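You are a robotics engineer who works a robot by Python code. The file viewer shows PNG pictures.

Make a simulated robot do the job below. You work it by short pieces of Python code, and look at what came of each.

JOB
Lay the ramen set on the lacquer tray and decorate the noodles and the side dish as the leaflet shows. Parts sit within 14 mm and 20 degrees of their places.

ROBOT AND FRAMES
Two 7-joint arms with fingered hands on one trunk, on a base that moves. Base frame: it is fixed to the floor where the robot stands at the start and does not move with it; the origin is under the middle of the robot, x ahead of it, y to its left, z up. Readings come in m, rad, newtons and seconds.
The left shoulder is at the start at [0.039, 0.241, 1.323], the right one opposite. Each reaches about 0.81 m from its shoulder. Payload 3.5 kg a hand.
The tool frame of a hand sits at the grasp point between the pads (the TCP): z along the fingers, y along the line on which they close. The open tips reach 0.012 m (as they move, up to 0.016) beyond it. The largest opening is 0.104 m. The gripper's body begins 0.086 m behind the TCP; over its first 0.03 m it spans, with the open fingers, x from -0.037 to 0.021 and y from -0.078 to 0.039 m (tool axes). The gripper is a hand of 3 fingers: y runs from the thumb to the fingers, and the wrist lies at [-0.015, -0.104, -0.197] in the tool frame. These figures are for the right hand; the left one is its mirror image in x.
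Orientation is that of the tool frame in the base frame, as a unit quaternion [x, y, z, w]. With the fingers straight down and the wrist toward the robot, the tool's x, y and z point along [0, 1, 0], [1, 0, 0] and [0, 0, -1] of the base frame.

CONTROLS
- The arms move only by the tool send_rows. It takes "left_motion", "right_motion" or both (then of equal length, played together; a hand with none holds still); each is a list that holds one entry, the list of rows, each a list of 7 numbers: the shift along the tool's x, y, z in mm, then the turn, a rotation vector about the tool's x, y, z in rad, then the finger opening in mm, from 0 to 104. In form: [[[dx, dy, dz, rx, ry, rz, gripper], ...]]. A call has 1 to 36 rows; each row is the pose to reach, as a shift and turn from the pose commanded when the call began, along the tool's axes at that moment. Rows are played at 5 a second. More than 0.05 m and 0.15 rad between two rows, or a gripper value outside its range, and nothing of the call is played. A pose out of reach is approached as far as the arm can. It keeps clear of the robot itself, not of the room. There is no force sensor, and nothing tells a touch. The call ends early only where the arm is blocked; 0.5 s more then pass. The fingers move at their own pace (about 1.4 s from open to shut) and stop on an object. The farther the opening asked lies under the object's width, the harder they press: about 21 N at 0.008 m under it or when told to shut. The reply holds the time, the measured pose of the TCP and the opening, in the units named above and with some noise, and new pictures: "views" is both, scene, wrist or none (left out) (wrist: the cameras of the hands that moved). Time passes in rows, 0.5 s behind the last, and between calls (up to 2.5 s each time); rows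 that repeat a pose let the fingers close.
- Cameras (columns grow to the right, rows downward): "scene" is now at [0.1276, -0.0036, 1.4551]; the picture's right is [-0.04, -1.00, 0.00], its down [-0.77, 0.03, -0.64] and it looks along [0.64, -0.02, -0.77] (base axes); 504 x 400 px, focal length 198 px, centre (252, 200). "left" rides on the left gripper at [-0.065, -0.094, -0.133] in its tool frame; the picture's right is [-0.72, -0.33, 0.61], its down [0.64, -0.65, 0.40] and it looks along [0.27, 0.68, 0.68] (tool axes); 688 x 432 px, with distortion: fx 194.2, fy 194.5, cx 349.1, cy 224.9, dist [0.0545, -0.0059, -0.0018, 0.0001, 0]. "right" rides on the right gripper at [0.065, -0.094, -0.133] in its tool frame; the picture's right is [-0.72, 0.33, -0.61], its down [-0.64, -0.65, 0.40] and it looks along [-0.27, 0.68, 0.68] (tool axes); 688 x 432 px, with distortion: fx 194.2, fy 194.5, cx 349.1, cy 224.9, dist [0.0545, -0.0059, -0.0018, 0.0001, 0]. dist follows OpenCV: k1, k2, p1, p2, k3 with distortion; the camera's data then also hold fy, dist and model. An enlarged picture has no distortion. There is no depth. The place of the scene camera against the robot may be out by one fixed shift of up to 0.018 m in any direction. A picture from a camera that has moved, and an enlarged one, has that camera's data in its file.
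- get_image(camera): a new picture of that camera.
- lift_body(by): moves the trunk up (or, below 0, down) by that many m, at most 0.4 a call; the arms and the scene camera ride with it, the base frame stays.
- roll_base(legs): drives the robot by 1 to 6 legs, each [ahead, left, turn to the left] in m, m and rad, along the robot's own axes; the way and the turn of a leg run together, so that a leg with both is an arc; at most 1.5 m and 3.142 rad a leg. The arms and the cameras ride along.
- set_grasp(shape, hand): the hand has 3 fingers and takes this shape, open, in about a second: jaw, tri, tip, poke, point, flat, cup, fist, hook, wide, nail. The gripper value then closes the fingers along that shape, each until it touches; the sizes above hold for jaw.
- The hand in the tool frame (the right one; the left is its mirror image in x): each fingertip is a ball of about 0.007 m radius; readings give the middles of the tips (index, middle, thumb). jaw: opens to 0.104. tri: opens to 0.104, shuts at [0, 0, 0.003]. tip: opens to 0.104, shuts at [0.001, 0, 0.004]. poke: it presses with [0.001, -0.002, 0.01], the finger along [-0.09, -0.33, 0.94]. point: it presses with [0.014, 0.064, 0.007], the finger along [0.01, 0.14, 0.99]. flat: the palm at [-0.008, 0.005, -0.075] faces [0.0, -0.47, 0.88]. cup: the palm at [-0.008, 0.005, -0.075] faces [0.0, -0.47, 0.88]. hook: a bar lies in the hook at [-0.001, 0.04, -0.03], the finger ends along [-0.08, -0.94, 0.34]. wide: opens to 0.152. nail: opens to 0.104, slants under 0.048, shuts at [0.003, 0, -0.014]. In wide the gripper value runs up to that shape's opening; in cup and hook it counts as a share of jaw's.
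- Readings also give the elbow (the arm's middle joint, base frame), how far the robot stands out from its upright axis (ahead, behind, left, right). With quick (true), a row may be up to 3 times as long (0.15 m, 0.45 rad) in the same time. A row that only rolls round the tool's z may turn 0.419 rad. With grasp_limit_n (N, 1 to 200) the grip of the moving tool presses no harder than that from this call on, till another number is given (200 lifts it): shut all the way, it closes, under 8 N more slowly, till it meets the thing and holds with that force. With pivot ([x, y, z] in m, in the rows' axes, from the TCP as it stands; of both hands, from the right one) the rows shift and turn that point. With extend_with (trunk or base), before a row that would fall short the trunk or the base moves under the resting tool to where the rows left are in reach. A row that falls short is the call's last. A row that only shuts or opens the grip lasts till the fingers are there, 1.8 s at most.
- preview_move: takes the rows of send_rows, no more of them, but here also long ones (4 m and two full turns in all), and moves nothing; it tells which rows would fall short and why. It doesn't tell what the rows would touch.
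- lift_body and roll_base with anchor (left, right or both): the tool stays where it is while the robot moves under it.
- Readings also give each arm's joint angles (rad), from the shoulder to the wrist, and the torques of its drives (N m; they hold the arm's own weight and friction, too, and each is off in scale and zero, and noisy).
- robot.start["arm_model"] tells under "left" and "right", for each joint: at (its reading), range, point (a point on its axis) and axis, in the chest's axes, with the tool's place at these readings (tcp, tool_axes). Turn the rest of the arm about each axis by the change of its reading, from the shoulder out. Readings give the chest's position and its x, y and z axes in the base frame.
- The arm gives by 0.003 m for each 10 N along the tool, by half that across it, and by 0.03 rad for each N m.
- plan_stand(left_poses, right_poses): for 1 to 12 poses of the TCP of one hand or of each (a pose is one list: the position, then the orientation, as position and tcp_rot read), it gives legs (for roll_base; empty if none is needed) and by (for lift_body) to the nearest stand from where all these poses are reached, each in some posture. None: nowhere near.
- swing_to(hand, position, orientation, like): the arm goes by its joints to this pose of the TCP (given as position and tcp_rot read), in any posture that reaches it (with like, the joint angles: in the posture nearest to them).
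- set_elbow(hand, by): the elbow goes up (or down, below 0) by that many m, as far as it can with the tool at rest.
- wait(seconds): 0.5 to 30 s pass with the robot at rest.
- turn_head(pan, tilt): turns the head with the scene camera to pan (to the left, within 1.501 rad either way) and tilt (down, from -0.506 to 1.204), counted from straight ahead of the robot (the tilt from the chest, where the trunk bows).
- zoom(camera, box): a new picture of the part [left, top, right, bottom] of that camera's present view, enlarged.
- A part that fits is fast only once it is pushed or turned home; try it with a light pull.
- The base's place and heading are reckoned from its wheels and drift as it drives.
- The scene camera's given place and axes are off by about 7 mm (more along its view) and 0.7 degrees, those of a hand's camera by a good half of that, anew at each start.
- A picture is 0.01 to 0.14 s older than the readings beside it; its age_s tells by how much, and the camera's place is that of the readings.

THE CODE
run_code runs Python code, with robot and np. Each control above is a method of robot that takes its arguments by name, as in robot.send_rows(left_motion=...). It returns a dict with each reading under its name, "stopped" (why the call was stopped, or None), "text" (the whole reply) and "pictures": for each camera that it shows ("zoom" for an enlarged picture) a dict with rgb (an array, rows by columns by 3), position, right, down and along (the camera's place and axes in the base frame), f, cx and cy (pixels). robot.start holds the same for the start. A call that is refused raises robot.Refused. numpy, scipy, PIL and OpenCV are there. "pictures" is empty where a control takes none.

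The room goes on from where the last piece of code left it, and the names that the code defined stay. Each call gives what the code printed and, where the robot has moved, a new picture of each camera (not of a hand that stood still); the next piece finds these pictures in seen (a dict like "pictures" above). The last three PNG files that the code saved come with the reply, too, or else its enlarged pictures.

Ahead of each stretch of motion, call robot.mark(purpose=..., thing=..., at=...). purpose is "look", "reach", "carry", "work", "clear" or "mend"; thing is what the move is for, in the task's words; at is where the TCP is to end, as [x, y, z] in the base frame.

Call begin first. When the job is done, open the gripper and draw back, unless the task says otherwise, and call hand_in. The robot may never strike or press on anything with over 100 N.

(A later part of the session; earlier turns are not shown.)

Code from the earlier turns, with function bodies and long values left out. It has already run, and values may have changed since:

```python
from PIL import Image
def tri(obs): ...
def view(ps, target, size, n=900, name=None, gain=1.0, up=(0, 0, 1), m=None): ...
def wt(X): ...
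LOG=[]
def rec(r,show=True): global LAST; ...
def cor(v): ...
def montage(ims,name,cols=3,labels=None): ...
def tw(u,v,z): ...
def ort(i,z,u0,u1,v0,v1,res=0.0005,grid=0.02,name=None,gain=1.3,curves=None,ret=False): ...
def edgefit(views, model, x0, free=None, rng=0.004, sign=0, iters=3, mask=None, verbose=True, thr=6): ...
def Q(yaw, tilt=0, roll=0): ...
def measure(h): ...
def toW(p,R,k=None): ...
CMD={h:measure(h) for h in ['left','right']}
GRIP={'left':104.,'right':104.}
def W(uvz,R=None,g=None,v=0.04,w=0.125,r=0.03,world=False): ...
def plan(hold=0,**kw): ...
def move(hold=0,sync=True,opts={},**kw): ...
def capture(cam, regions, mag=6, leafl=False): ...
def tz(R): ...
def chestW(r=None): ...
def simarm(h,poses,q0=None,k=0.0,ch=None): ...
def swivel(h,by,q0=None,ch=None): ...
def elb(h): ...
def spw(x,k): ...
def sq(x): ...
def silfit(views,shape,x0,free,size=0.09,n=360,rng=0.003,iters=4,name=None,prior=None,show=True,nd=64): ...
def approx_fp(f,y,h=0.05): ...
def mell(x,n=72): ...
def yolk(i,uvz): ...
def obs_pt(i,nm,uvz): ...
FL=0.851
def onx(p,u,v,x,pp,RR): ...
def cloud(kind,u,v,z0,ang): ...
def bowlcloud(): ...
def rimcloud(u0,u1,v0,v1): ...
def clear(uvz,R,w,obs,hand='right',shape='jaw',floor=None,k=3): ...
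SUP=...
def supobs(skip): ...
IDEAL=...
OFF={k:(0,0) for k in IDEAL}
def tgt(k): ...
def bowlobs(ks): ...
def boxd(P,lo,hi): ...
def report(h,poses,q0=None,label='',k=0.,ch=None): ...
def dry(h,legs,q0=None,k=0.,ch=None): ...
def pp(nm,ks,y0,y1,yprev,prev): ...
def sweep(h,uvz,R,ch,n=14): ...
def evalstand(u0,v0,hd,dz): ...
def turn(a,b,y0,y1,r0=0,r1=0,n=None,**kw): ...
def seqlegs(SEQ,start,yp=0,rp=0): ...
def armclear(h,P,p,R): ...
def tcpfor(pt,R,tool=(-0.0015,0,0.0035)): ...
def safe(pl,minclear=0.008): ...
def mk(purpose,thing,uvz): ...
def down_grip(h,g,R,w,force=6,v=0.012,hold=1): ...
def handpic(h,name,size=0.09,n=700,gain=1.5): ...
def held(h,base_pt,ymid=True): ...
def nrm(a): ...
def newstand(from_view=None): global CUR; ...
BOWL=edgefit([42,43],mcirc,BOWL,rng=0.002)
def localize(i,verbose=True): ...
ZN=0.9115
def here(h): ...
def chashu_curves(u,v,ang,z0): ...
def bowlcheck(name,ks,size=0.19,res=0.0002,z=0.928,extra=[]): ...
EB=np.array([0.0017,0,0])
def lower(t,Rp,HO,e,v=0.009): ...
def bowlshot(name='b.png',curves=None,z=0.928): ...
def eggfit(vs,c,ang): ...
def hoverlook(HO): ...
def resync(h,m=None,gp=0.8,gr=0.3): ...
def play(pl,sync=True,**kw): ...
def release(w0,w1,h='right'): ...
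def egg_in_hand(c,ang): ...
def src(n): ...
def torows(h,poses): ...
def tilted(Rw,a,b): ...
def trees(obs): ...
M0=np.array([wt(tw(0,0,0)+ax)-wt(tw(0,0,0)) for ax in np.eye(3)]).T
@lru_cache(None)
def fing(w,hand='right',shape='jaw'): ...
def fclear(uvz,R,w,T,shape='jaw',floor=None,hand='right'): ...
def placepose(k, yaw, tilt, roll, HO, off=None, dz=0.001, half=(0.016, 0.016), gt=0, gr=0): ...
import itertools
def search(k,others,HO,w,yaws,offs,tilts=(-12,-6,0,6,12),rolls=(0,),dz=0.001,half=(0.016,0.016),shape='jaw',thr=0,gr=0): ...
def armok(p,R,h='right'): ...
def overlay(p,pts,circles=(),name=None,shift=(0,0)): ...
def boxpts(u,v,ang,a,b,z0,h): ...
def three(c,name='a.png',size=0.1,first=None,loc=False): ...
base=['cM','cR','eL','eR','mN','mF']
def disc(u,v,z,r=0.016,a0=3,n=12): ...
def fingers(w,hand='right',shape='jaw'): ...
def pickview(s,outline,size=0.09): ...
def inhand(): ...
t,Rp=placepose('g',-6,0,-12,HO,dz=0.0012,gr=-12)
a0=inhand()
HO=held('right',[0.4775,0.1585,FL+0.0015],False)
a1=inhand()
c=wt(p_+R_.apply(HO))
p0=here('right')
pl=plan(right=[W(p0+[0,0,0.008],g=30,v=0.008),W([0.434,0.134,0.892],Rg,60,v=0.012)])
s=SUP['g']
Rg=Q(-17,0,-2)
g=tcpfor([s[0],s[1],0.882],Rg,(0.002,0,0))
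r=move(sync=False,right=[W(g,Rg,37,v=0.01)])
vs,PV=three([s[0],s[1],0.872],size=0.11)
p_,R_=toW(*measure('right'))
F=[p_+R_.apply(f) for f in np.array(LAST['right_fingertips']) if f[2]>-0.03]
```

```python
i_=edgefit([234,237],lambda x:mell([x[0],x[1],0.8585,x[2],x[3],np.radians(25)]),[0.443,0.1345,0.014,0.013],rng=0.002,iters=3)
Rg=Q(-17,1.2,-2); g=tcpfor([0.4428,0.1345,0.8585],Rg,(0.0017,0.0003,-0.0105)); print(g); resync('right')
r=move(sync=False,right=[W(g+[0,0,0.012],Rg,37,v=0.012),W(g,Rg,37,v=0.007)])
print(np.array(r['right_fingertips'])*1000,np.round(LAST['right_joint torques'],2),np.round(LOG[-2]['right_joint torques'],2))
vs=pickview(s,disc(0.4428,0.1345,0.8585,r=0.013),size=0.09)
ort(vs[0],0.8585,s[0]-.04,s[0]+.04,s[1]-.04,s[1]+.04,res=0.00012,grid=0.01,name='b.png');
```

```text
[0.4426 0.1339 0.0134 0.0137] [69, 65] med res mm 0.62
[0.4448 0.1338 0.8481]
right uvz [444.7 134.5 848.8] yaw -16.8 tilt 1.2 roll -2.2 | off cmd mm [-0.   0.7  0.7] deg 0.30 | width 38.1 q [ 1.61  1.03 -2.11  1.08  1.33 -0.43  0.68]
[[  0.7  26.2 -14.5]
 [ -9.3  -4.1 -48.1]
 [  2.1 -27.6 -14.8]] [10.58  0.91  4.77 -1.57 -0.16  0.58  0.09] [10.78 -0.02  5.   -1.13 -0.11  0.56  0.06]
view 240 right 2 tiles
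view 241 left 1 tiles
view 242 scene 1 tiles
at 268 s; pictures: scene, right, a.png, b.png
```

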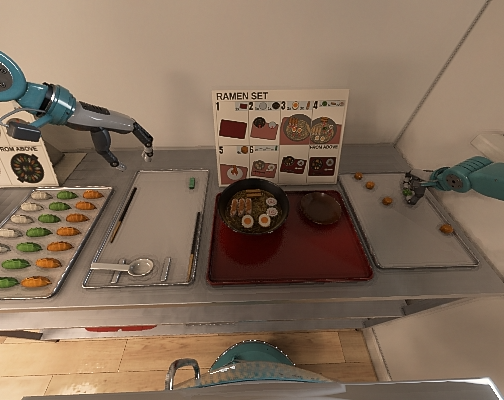

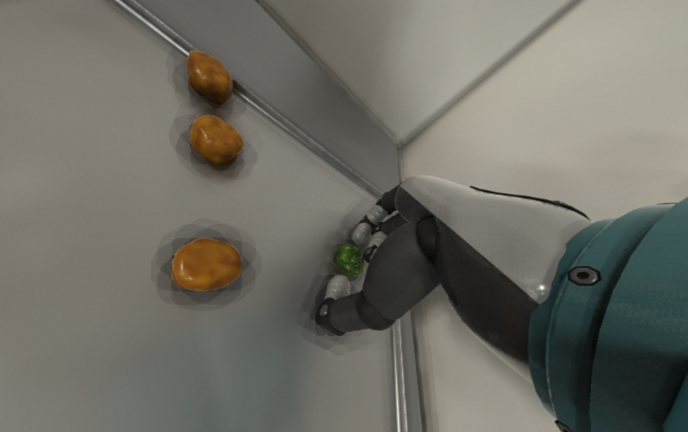

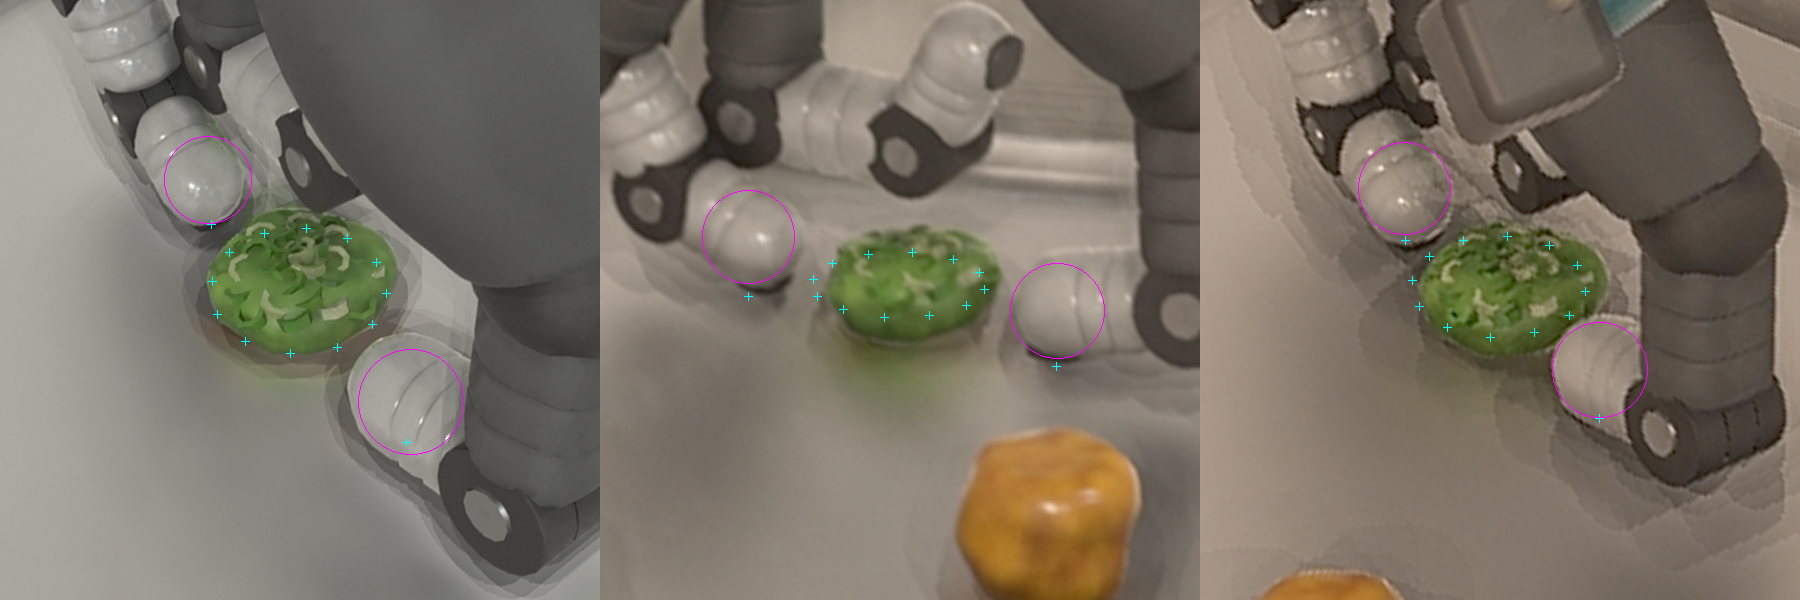

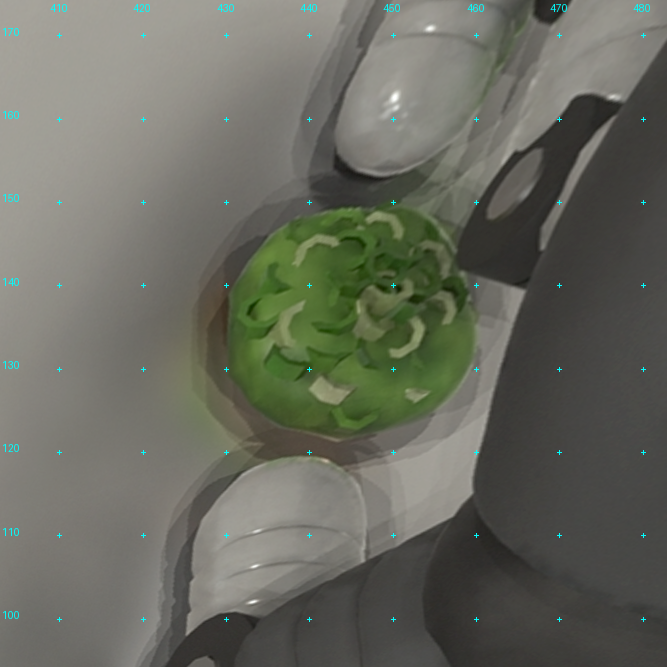

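```python
p0,R0=toW(*CMD['right']); p1=tw(*(wt(p0)+[0.002,-0.0002,-0.0008])); p2=p1+[0,0,-0.0012]
r=play({'right':[(p1,R0,37.),(p2,R0,37.),(p2,R0,37.),(p2,R0,0.)]},False,grasp_limit_n=4)
print(np.array(r['right_fingertips'])*1000,np.round(r['right_joint torques'],2))
vs=pickview(s,disc(0.4428,0.1345,0.8585,r=0.013),size=0.09); a0=inhand()
ort(vs[0],0.8585,s[0]-.04,s[0]+.04,s[1]-.04,s[1]+.04,res=0.00012,grid=0.01,name='b.png');
```

```text
right uvz [446.8 134.8 846.8] yaw -16.9 tilt 1.1 roll -2.1 | off cmd mm [0.1 1.2 0.7] deg 0.15 | width 27.0 q [ 1.6   1.02 -2.1   1.07  1.35 -0.42  0.66]
[[  1.2  19.1 -14.3]
 [ -9.3  -4.1 -48.1]
 [  2.3 -22.4 -14.7]] [ 9.47  1.13  3.82 -1.03  0.02  0.19 -0.04]
view 243 right 2 tiles
view 244 left 1 tiles
view 245 scene 1 tiles
view 246 right 2 tiles
at 269 s; pictures: scene, right, a.png, b.png
```

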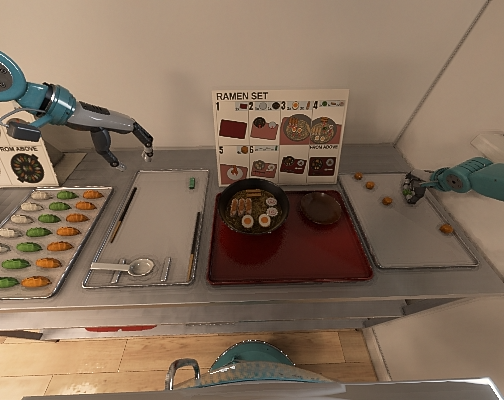

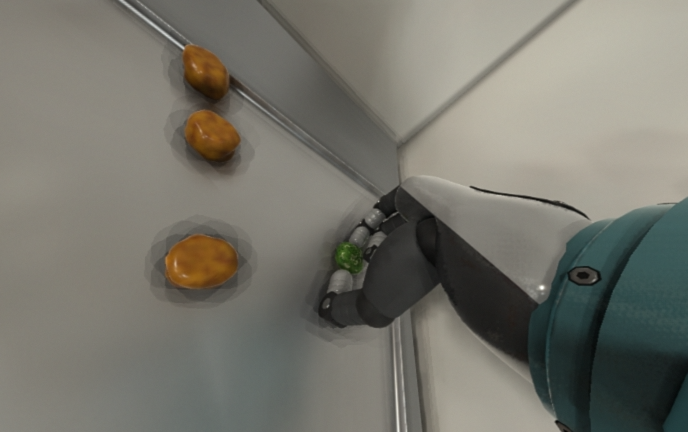

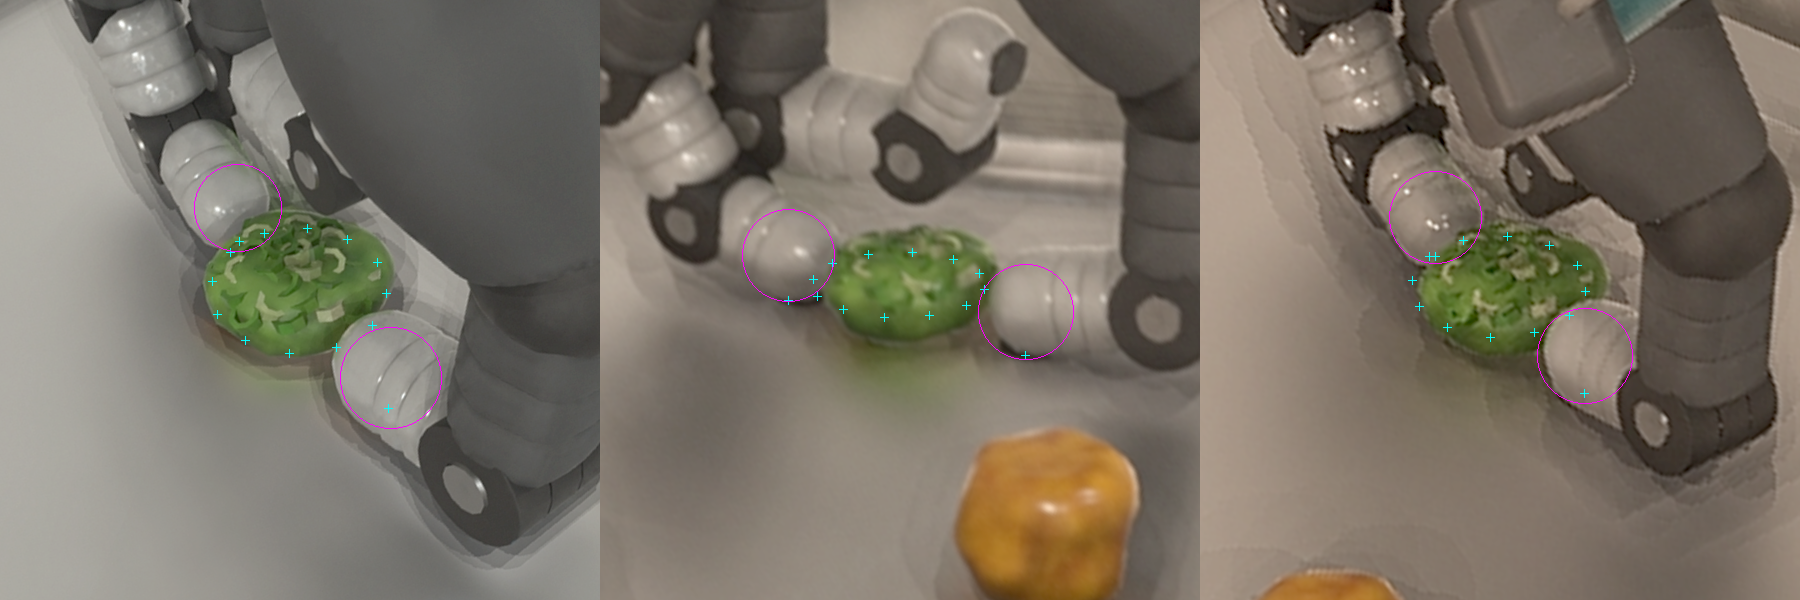

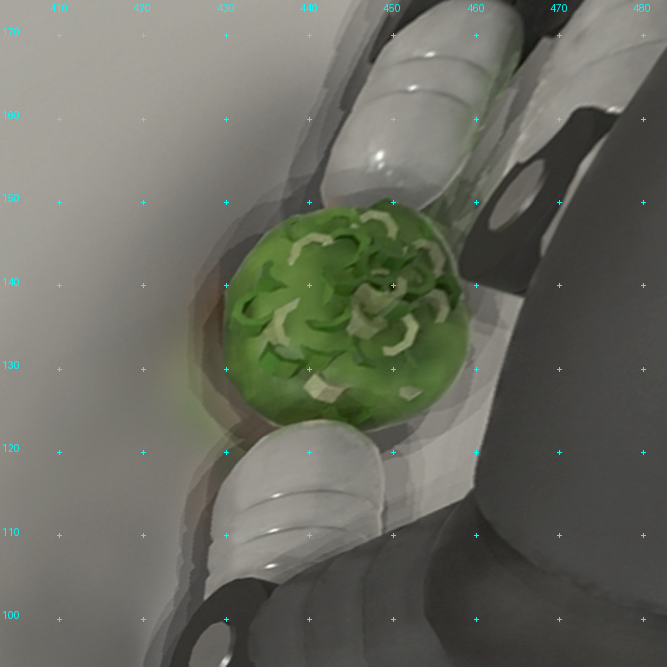

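```python
VG=list(vs); PG=toW(*measure('right')); FG=np.array(LAST['right_fingertips'])
HO=held('right',[0.4438,0.1352,FL+0.001],False)
mk('carry','greens',t); g=here('right')
r=move(sync=False,right=[W(g+[0,0,0.018],Rg,v=0.008)]); print(np.array(r['right_fingertips'])*1000)
a1=inhand(); montage([a0,a1,(127+(a1.astype(int)-a0)//2).astype(np.uint8)],'b.png',3)
p_,R_=toW(*measure('right')); c=wt(p_+R_.apply(HO)); vs,PV=three(c+[0,0,0.01],size=0.13)
```

```text
held at [ 2.8 -0.4 -5.3]
right uvz [446.1 134.1 864.3] yaw -16.9 tilt 1.2 roll -2.2 | off cmd mm [-0.7  0.4  0.3] deg 0.20 | width 18.7 q [ 1.64  1.05 -2.09  1.11  1.34 -0.47  0.65]
[[  1.7  16.1 -13.6]
 [ -8.5  -4.2 -54.1]
 [  1.7 -19.4 -15.2]]
view 247 right 2 tiles
view 248 right 2 tiles
view 249 left 1 tiles
view 250 scene 1 tiles
at 271 s; pictures: scene, right, b.png, a.png
```

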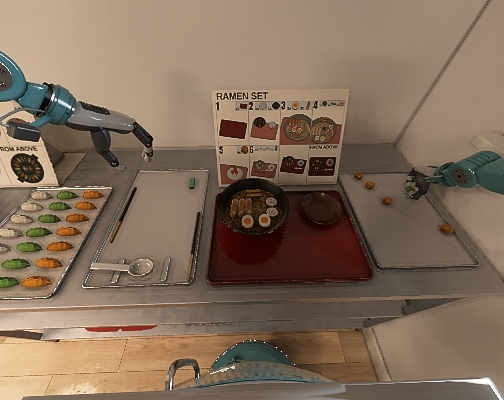

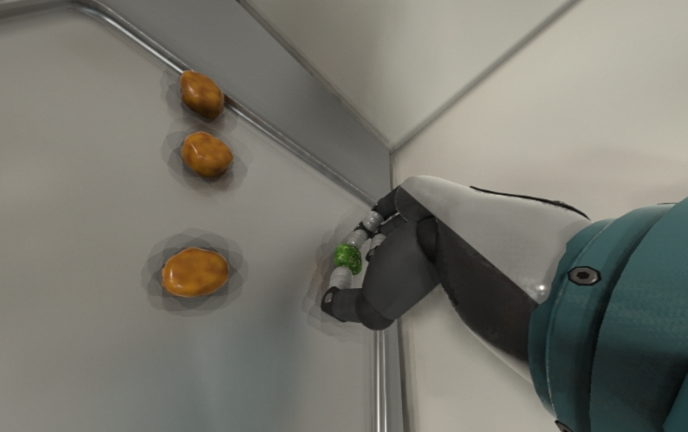

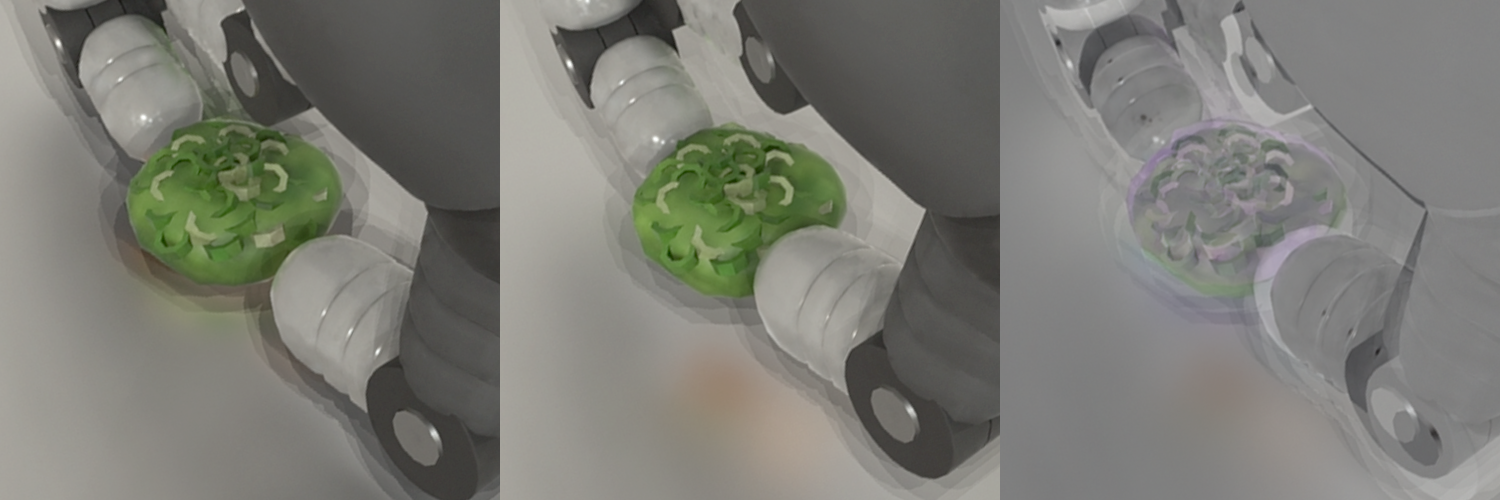

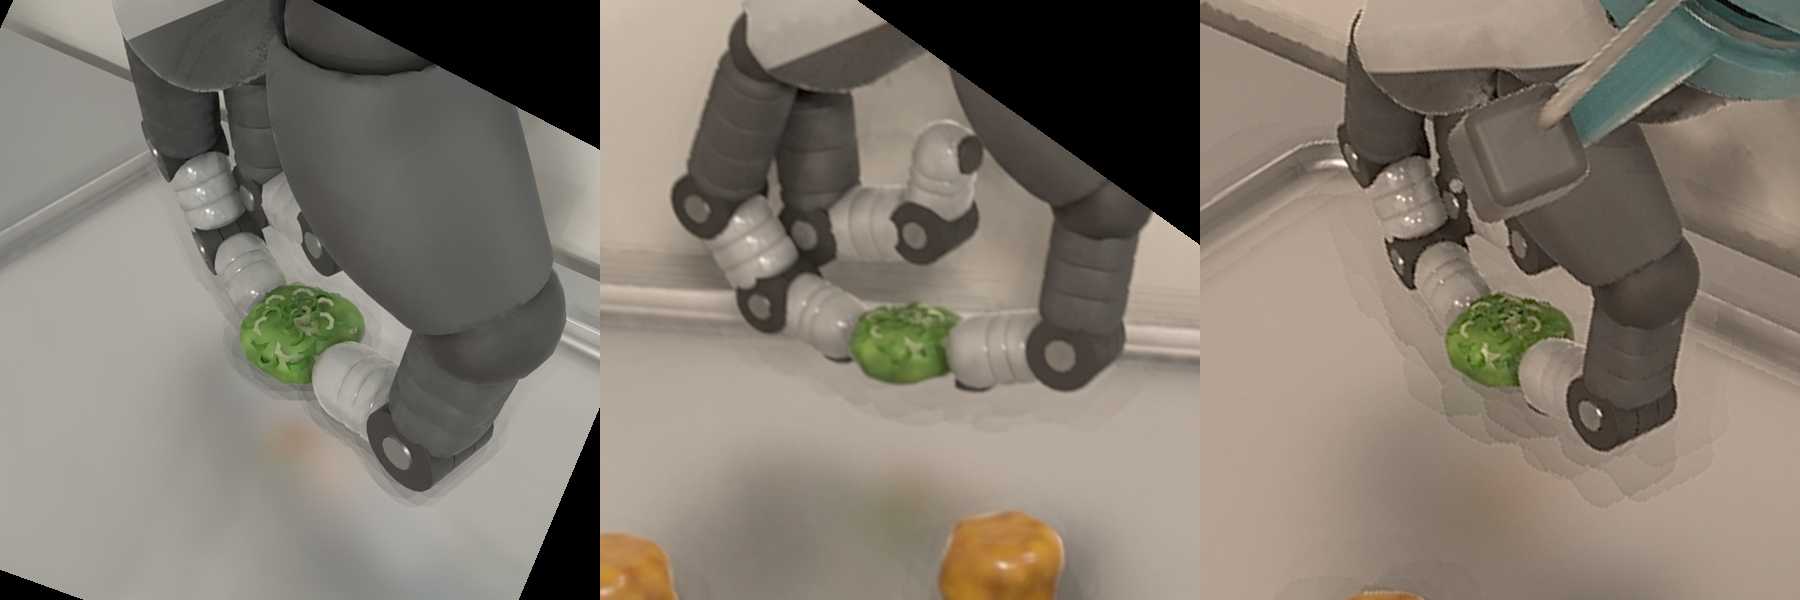

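```python
for n,a,b,c_ in [('thumb IP',(397,452),(457,355),(392,415)),('index DIP',(206,256),(160,306),(203,262)),('index PIP',(154,150),(97,207),(152,152)),('middle DIP',(311,243),(313,236),(321,243)),('middle PIP',(251,201),(204,232),(257,187)),('thumb MCP',(492,333),(503,205),(447,290)),('g',(302,333),(307,343),(310,340)),('thumb tip',(340,370),(375,348),(345,370)),('index tip',(258,285),(238,325),(265,290))]:
    X,res=tri([(PV[0],*a),(PV[1],*b),(PV[2],*c_)]); print(n,(R_.inv().apply(X-p_)*1000).round(1),res)
r=rec(robot.wait(seconds=1.0),False); print(np.array(r['right_fingertips'])*1000)
a2=inhand(); montage([a1,a2,(127+(a2.astype(int)-a1)//2).astype(np.uint8)],'b.png',3)
```

```text
thumb IP [  8.  -41.3 -18.1] [0.0008, 0.0003, 0.0008]
index DIP [  8.2  31.1 -14.4] [0.0008, 0.0006, 0.001]
index PIP [ 10.7  46.1 -36.7] [0.0008, 0.0006, 0.0007]
middle DIP [ -2.   -0.6 -34.2] [0.0013, 0.0004, 0.001]
middle PIP [ -4.3  27.8 -29. ] [0.002, 0.0006, 0.0025]
thumb MCP [ -2.3 -46.9 -49.5] [0.0004, 0.0007, 0.0006]
g [  1.7  -1.4 -10.3] [0.0009, 0.0001, 0.0008]
thumb tip [  3.3 -18.1 -13.5] [0.0015, 0.001, 0.0006]
index tip [  1.8  16.2 -11.8] [0.0013, 0.001, 0.0014]
[[  1.7  16.1 -13.6]
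 [ -9.9  -4.4 -55.1]
 [  1.7 -19.4 -15.2]]
view 251 right 2 tiles
at 272 s; pictures: scene, b.png
```

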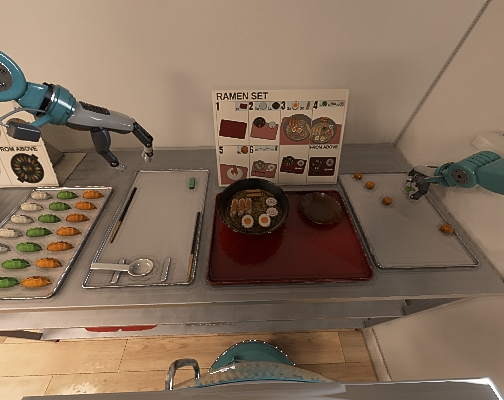

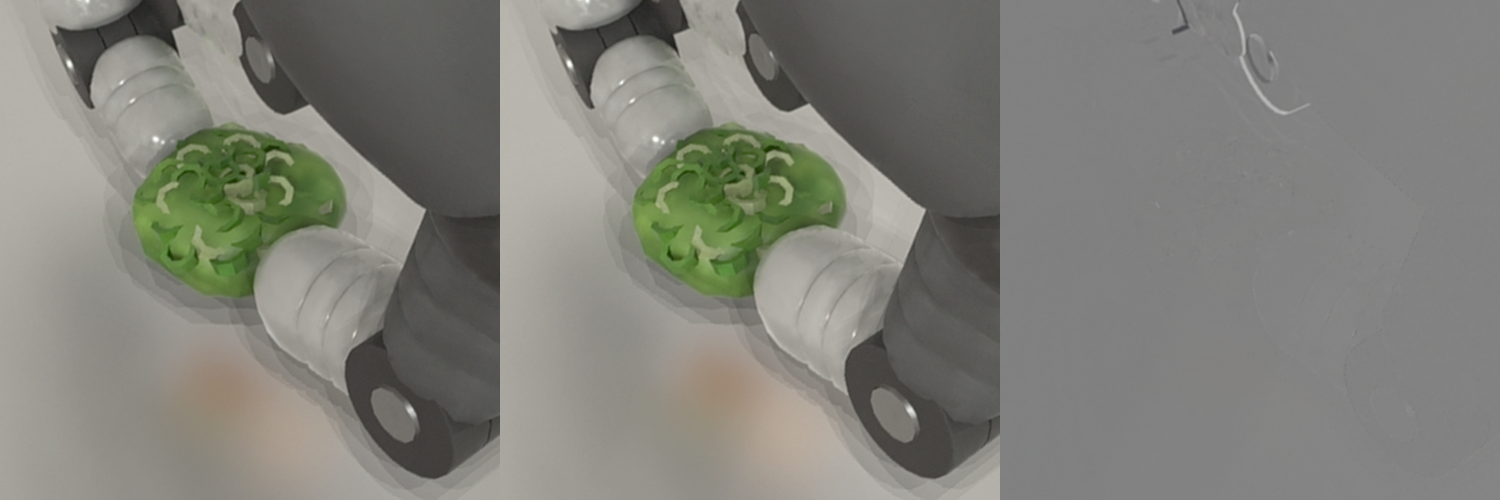

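```python
_f1=fingers
def fingers(w,hand='right',shape='jaw'):
    if shape!='nail': return _f1(w,hand,shape)
    ti,tt=w/2+5.6,w/2+8.3
    def ch(c): c=np.array(c,float); return np.concatenate([np.linspace(c[i],c[i+1],8) for i in range(len(c)-1)])
    F={'thumb':np.r_[ch([(1.7,-tt,-14.2,7.8),(0.5,-tt-22,-17.5,8),(-2,-tt*.7-34.5,-50,10.5)]),[(3.5,-tt-22,-17.5,7.3),(-2.5,-tt-22,-17.5,7.3),(1.7,-tt+2,-8,3)]],
       'index':np.r_[ch([(1.7,ti,-12,7),(1.2,ti+15,-17.5,7),(2.5,ti*.8+33,-38,8)]),[(3.7,ti+15,-16.2,6.2),(-1.3,ti+15,-16.2,6.2),(1.7,ti-3,-7,2.6)]],
       'middle':ch([(-10,28,-29,7.5),(-10,-1,-34,7.5),(-9,-4,-50,7)])}
    for S in F.values():
        S/=1000
        if hand=='left': S[:,0]*=-1
    return F
fing.cache_clear()
HO=np.array([0.0017,-0.0014,-0.0040]); TB=trees(bowlobs(base+['nA','nB'])); res=[]
for yaw in list(range(-40,21,4))+list(range(-120,-60,10))+list(range(30,130,10)):
    best=None
    for off,tl,dz in itertools.product([(0,0),(0,2),(0,-2),(2,0),(-2,0),(2,2),(-2,2)],(-4,0,4),(0.002,0.004)):
        p,R=placepose('g',yaw,tl,0,HO,off,dz,half=(0.01,0.016)); c_=min(fclear(p,R,31,TB,'nail'),fclear(p,R,22,TB,'nail'))
        sc=min(c_[0],3)-0.2*np.hypot(*off)-0.1*abs(tl)-dz*300
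        if best is None or sc>best[0]: best=(sc,yaw,c_,off,tl,dz)
    print(best[1:])
```

```text
(-40, (-2.5, 'i-nA'), (2, 2), -4, 0.004)
(-36, (-1.9, 't-eL'), (2, 2), -4, 0.004)
(-32, (-1.7, 't-eL'), (2, 2), -4, 0.004)
(-28, (-1.0, 't-eL'), (2, 2), -4, 0.004)
(-24, (-0.2, 't-eL'), (2, 2), -4, 0.004)
(-20, (0.6, 'i-mN'), (2, 2), -4, 0.004)
(-16, (-1.2, 't-eL'), (0, 0), 0, 0.002)
(-12, (-0.5, 't-eR'), (-2, 2), 4, 0.002)
(-8, (-2.0, 't-eR'), (-2, 2), -4, 0.004)
(-4, (-3.4, 't-eR'), (-2, 0), -4, 0.004)
(0, (-4.0, 't-eR'), (-2, 2), -4, 0.004)
(4, (-4.7, 't-eR'), (-2, 2), -4, 0.004)
(8, (-5.4, 't-eR'), (0, 0), -4, 0.004)
(12, (-5.2, 't-eR'), (-2, 0), -4, 0.004)
(16, (-5.8, 't-eR'), (0, 0), -4, 0.004)
(20, (-5.5, 't-eR'), (0, 0), -4, 0.004)
(-120, (-7.7, 't-cR'), (0, 0), 0, 0.002)
(-110, (-7.7, 't-cR'), (0, 0), 0, 0.002)
(-100, (-7.3, 't-cM'), (0, 0), 0, 0.002)
(-90, (-6.8, 't-cM'), (0, -2), 0, 0.002)
(-80, (-7.4, 't-cM'), (0, 0), 0, 0.002)
(-70, (-7.6, 't-cM'), (0, 0), 0, 0.002)
(30, (-3.4, 't-eR'), (0, 2), -4, 0.004)
(40, (-2.9, 'i-cR'), (2, 2), -4, 0.002)
(50, (-4.2, 't-nB'), (2, 0), 4, 0.004)
(60, (-6.4, 'i-cR'), (0, 0), 0, 0.002)
(70, (-6.4, 'i-cR'), (0, 0), 0, 0.002)
(80, (-6.1, 'i-cR'), (0, 0), 0, 0.002)
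(90, (-5.6, 'i-cR'), (0, 0), 0, 0.002)
(100, (-6.0, 'i-cR'), (0, 0), 0, 0.002)
(110, (-6.2, 'i-cR'), (-2, 0), 0, 0.002)
(120, (-6.6, 'i-cR'), (0, 0), 0, 0.002)
at 272 s; pictures: none, as the robot has not moved
```

```python
from scipy.optimize import minimize
print({k:np.round(v,1).tolist() for k,v in OFF.items()})
def gpose(x): 
    R=Q(x[0],x[1],x[2]); return tcpfor([BOWL[0]+(IDEAL['g'][0]+x[3])/1000,BOWL[1]+(IDEAL['g'][1]+x[4])/1000,ZN+0.0075+x[5]/1000],R,HO+[0,0,-0.0075]),R
def allclear(p,R,w,T,shape):
    S,nm=fing(w,'right',shape); P=np.asarray(p)+R.apply(S[:,:3])@M0.T
    return {n:float((tr.query(P)[0]-S[:,3]).min()*1000) for n,tr in T.items()}|{'floor':float((P[:,2]-S[:,3]).min()-ZN)*1000+1.5}
for dz in (2,4,6):
    def f(y):
        x=np.r_[y,dz]; p,R=gpose(x); c=np.array(list(allclear(p,R,28.5,TB,'nail').values()))
        return np.log(np.exp(-c*2).sum())/2+0.02*(y[3]**2+y[4]**2)+0.004*(y[1]**2+y[2]**2)
    s_=min((minimize(f,x0,method='Nelder-Mead',options=dict(maxfev=500,initial_simplex=np.array(x0)+np.r_[np.zeros((1,5)),np.diag([4,3,3,1.5,1.5])])) for x0 in ([-16,0,0,0,1],[-20,-4,0,2,2],[-14,4,0,0,3])),key=lambda s:s.fun)
    print(dz,s_.x.round(1),{k:round(v,1) for k,v in allclear(*gpose(np.r_[s_.x,dz]),28.5,TB,'nail').items()})
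```

```text
{'cL': [3.0, -1.2], 'cM': [3.0, -0.3], 'cR': [2.6, -0.8], 'eL': [0.9, 0.0], 'eR': [8.4, 2.0], 'nA': [-3.8, -1.1], 'nB': [-5.1, -1.4], 'mF': [2.2, -1.3], 'mN': [2.5, -1.2], 'g': [0, 0]}
2 [-24.1  -0.2   3.1   4.6   4.9] {'cM': 22.6, 'cR': 4.7, 'eL': 3.0, 'eR': 3.4, 'mN': 3.1, 'mF': 11.2, 'nA': 3.2, 'nB': 17.2, 'wall': 20.5, 'floor': 3.8}
4 [-24.    1.6   2.3   4.6   6.1] {'cM': 22.3, 'cR': 4.3, 'eL': 3.5, 'eR': 3.8, 'mN': 3.8, 'mF': 11.5, 'nA': 4.0, 'nB': 17.5, 'wall': 22.2, 'floor': 6.0}
6 [-24.   -4.8   2.8   3.9   4.1] {'cM': 23.8, 'cR': 7.5, 'eL': 3.8, 'eR': 4.5, 'mN': 3.7, 'mF': 11.7, 'nA': 3.8, 'nB': 18.6, 'wall': 19.7, 'floor': 6.4}
at 272 s; pictures: none, as the robot has not moved
```

```python
t,Rp=gpose([-23,-1.5,2,3.6,3.8,3]); OFF['g']=(3.6,3.8)
for dz in (0,3,6,10,15): print(dz,{k:round(v,1) for k,v in allclear(t+[0,0,dz/1000],Rp,28.5,TB,'nail').items() if v<8})
g=here('right'); hov=t-EB+[0,0,0.026]; SUP.pop('g',None)
pl=plan(right=[W(g+[-0.01,-0.005,0.03],Rg,v=0.015),W([0.28,0.07,0.94],Q(-20,0,0),v=0.033),W(t+[0.12,0.0,0.058],Rp,v=0.033),W(t+[0,0,0.055],Rp,v=0.03),W(hov,Rp,v=0.015)])
if safe(pl):
    mk('carry','greens',t); r=play(pl)
    vs,e,c,R_=hoverlook(HO)
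    def drawfing(PV,w,shape,e=np.zeros(3),pts=()):
        p_,R_=toW(*measure('right')); S,_=fing(w,'right',shape); C=[(tw(*(wt(p_+R_.apply(s_[:3]))+e)),s_[3]) for s_ in S[::4]]
        montage([overlay(p,list(pts),C) for p in PV],'a.png',3)
    PV=[view(cor(k),tw(c[0],c[1],c[2]+0.0),0.14,600,None,1.5) for k in vs]; drawfing(PV,21.5,'nail',e,disc(c[0],c[1],c[2]+0.0075,r=0.013))
```

```text
0 {'cR': 5.7, 'eL': 1.7, 'eR': 2.8, 'mN': 2.3, 'nA': 4.1, 'floor': 4.4}
3 {'cR': 6.9, 'eL': 2.2, 'eR': 3.1, 'mN': 4.3, 'nA': 4.6, 'floor': 7.4}
6 {'eL': 3.5, 'eR': 4.3, 'mN': 6.4, 'nA': 5.7}
10 {'eL': 6.1, 'eR': 6.7, 'nA': 8.0}
15 {}
right      n=21 clear 0.024 sill6 | margin 0.45 j4 | err 0.000 | end [ 1.73  0.2  -1.87  1.76  0.97 -1.52  2.07] elbow [ 0.18 -0.09  1.22]
right uvz [-67.1  45.1 935.9] yaw -23.0 tilt -1.3 roll 2.3 | off cmd mm [-0.3  1.6 -0.6] deg 0.38 | width 18.6 q [ 1.73  0.21 -1.87  1.76  0.97 -1.52  2.08]
view 252 right 11 tiles
localize 252 34 pts: true-read mm [ 2.2 -1.8  0.5]
view 253 left 4 tiles
localize 253 42 pts: true-read mm [1.6 0.2 0.2]
view 254 scene 1 tiles
localize 254 29 pts: true-read mm [1.1 0.1 0. ]
tips [ 16.1  -4.4 -19.4] predicted base [-0.0668  0.0427  0.9404]
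at 276 s; pictures: scene, right, a.png
```

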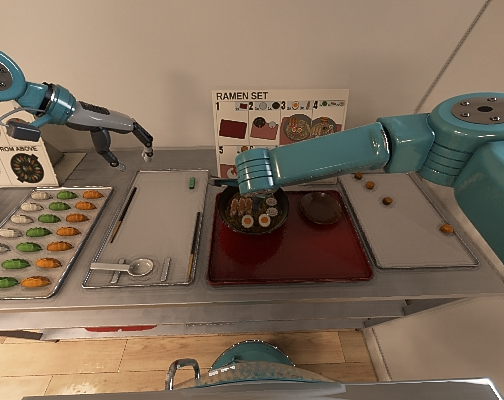

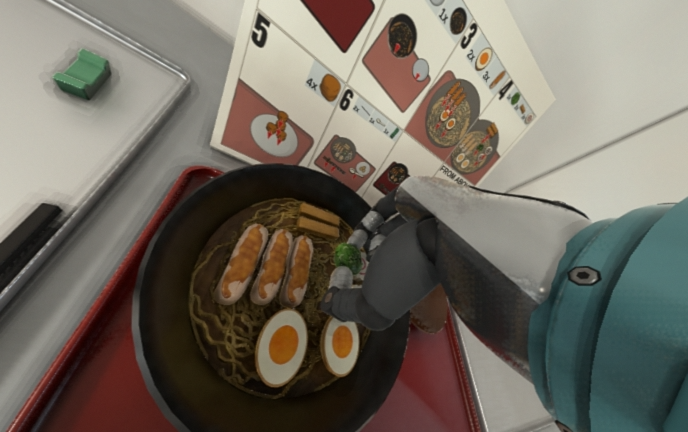

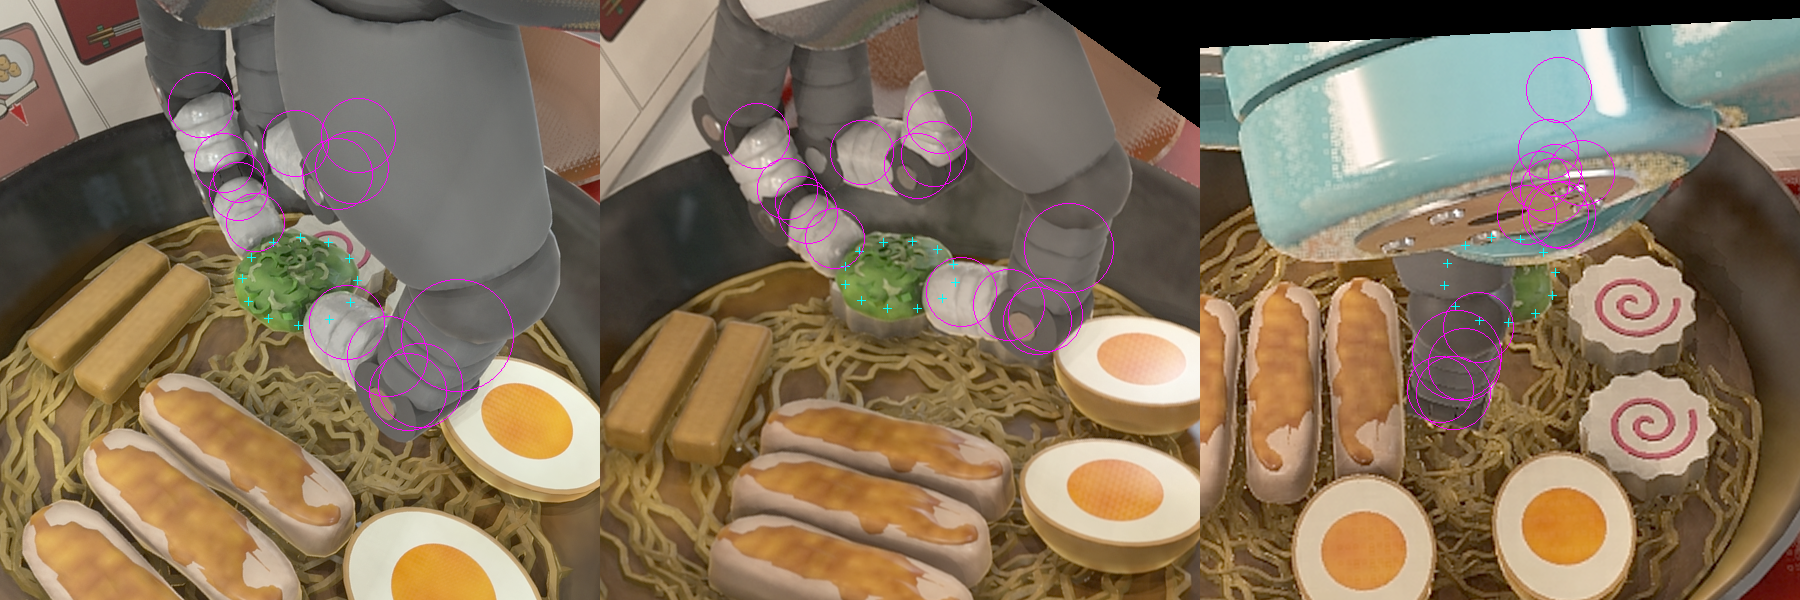

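```python
i,c,tc,R_=lower(t+[0.0004,0.0005,0.0004],Rp,HO,e,v=0.008); print(np.round(LAST['right_joint torques'],2),np.round(LOG[-2]['right_joint torques'],2))
print({k:round(v,1) for k,v in allclear(tc,R_,28.5,TB,'nail').items() if v<8})
three(c,first=i,size=0.13);
```

```text
right uvz [-66.7  45.6 910.5] yaw -23.0 tilt -1.4 roll 2.2 | off cmd mm [ 0.1  0.3 -0.1] deg 0.19 | width 17.2 q [ 1.69  0.2  -1.92  1.73  0.92 -1.48  2.1 ]
view 255 right 11 tiles
localize 255 18 pts: true-read mm [ 2.3 -1.1 -0.4]
tcp [ 0.3  0.4 -0.7] piece base at [-66.3  43.9 914.2] tips [ 14.6  -4.4 -19.3]
[12.48  0.21  5.87  0.16 -0.5  -0.19  0.04] [11.85 -0.07  5.79 -0.38 -0.57 -0.04  0.02]
{'cR': 5.8, 'eL': 2.9, 'eR': 2.5, 'mN': 2.5, 'nA': 3.8, 'floor': 4.1}
view 256 left 2 tiles
view 257 scene 1 tiles
at 278 s; pictures: scene, right, a.png
```

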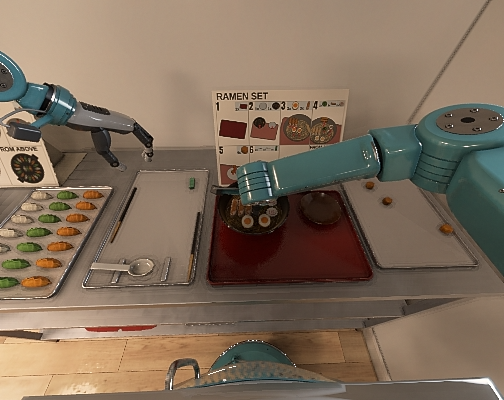

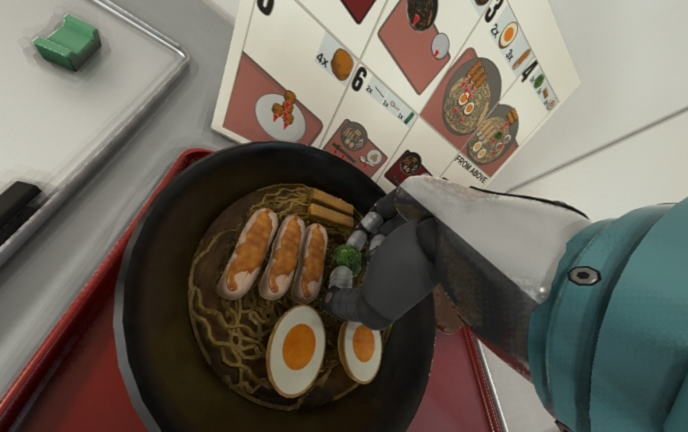

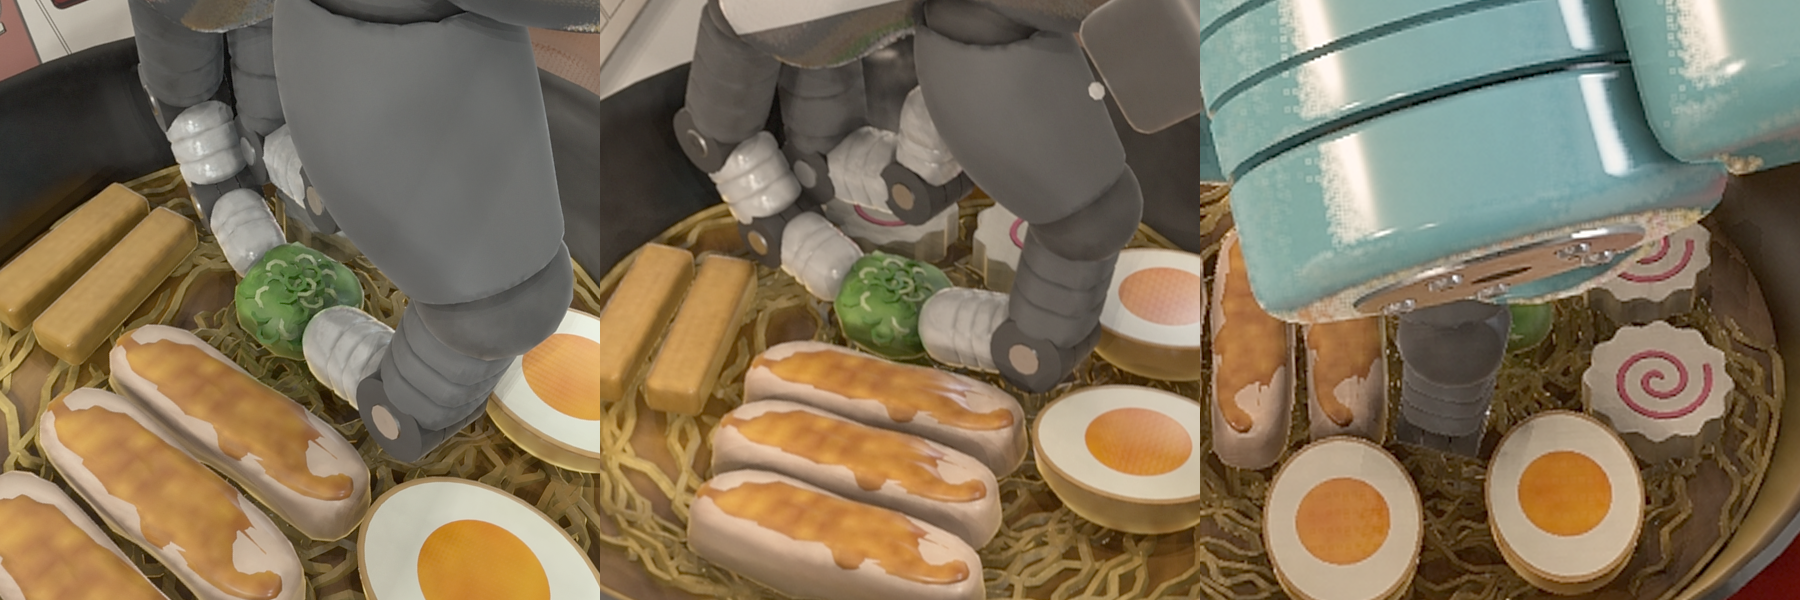

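```python
mk('clear','greens',here('right')+[0,0,0.05]); release(20,28)
three(c,size=0.13);
```

```text
right uvz [-66.9  45.5 910.7] yaw -23.0 tilt -1.4 roll 2.2 | off cmd mm [-0.1  0.2  0.1] deg 0.21 | width 28.3 q [ 1.69  0.19 -1.91  1.73  0.92 -1.48  2.1 ]
[ 21.   -3.6 -21.9]
view 258 right 2 tiles
view 259 left 2 tiles
view 260 scene 1 tiles
at 279 s; pictures: scene, right, a.png
```

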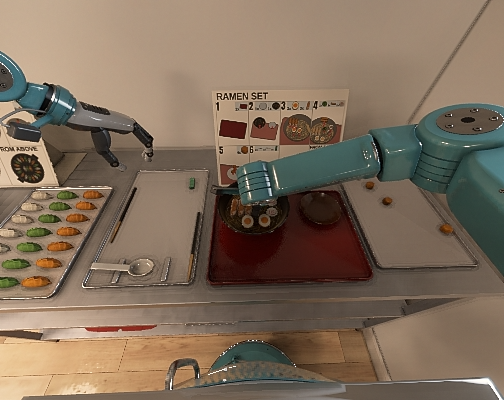

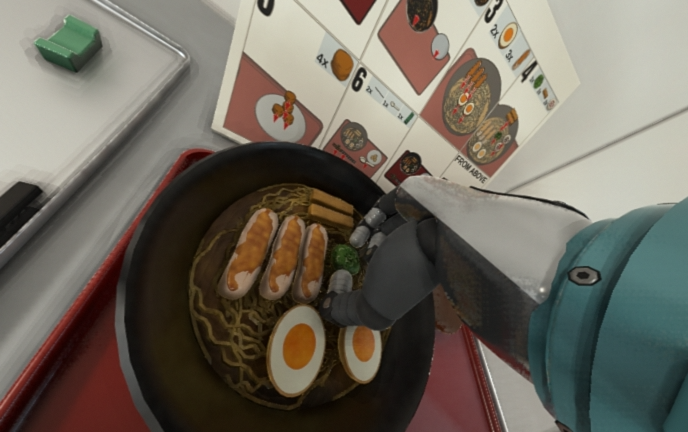

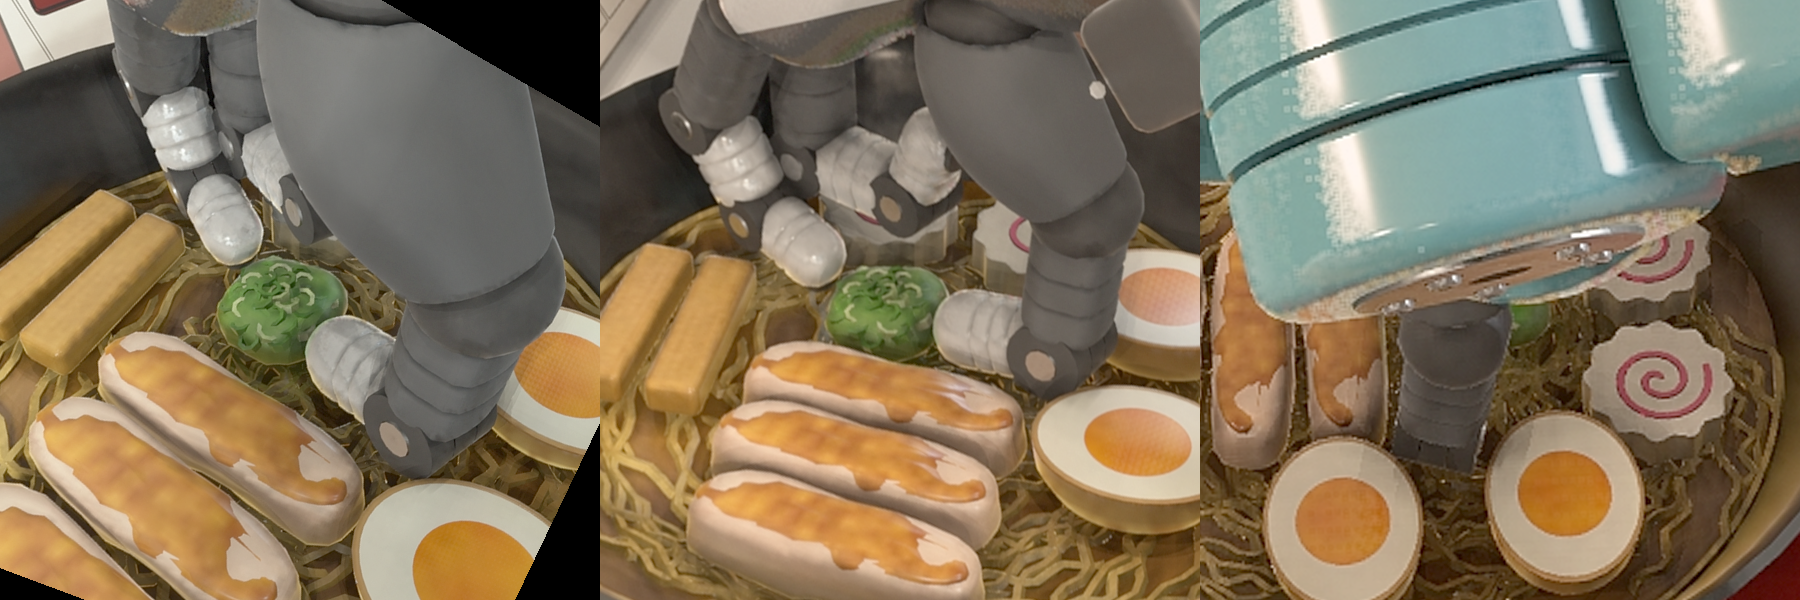

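```python
z=robot.zoom(camera='right',box=[225,55,365,143])['pictures']['zoom']; Image.fromarray(z['rgb']).resize((1376,864),Image.BICUBIC).save('b.png')
iS=capture('scene',[(0.05,0.50,-0.05,0.24,0.86)]); iL=capture('left',[(0.05,0.50,-0.05,0.24,0.86)])
ims=[]
for n in ('k1','k2','k3','k4'):
    s=SUP[n]
    for k in (188,iS,iL):
        ims.append(view(cor(k),tw(s[0],s[1],0.8625),0.05,330,None,1.4)['rgb'])
montage([ims[j*3+k] for k in range(3) for j in range(4)],'a.png',4)
```

```text
view 261 scene 6 tiles
view 262 left 6 tiles
at 279 s; pictures: b.png, a.png
```

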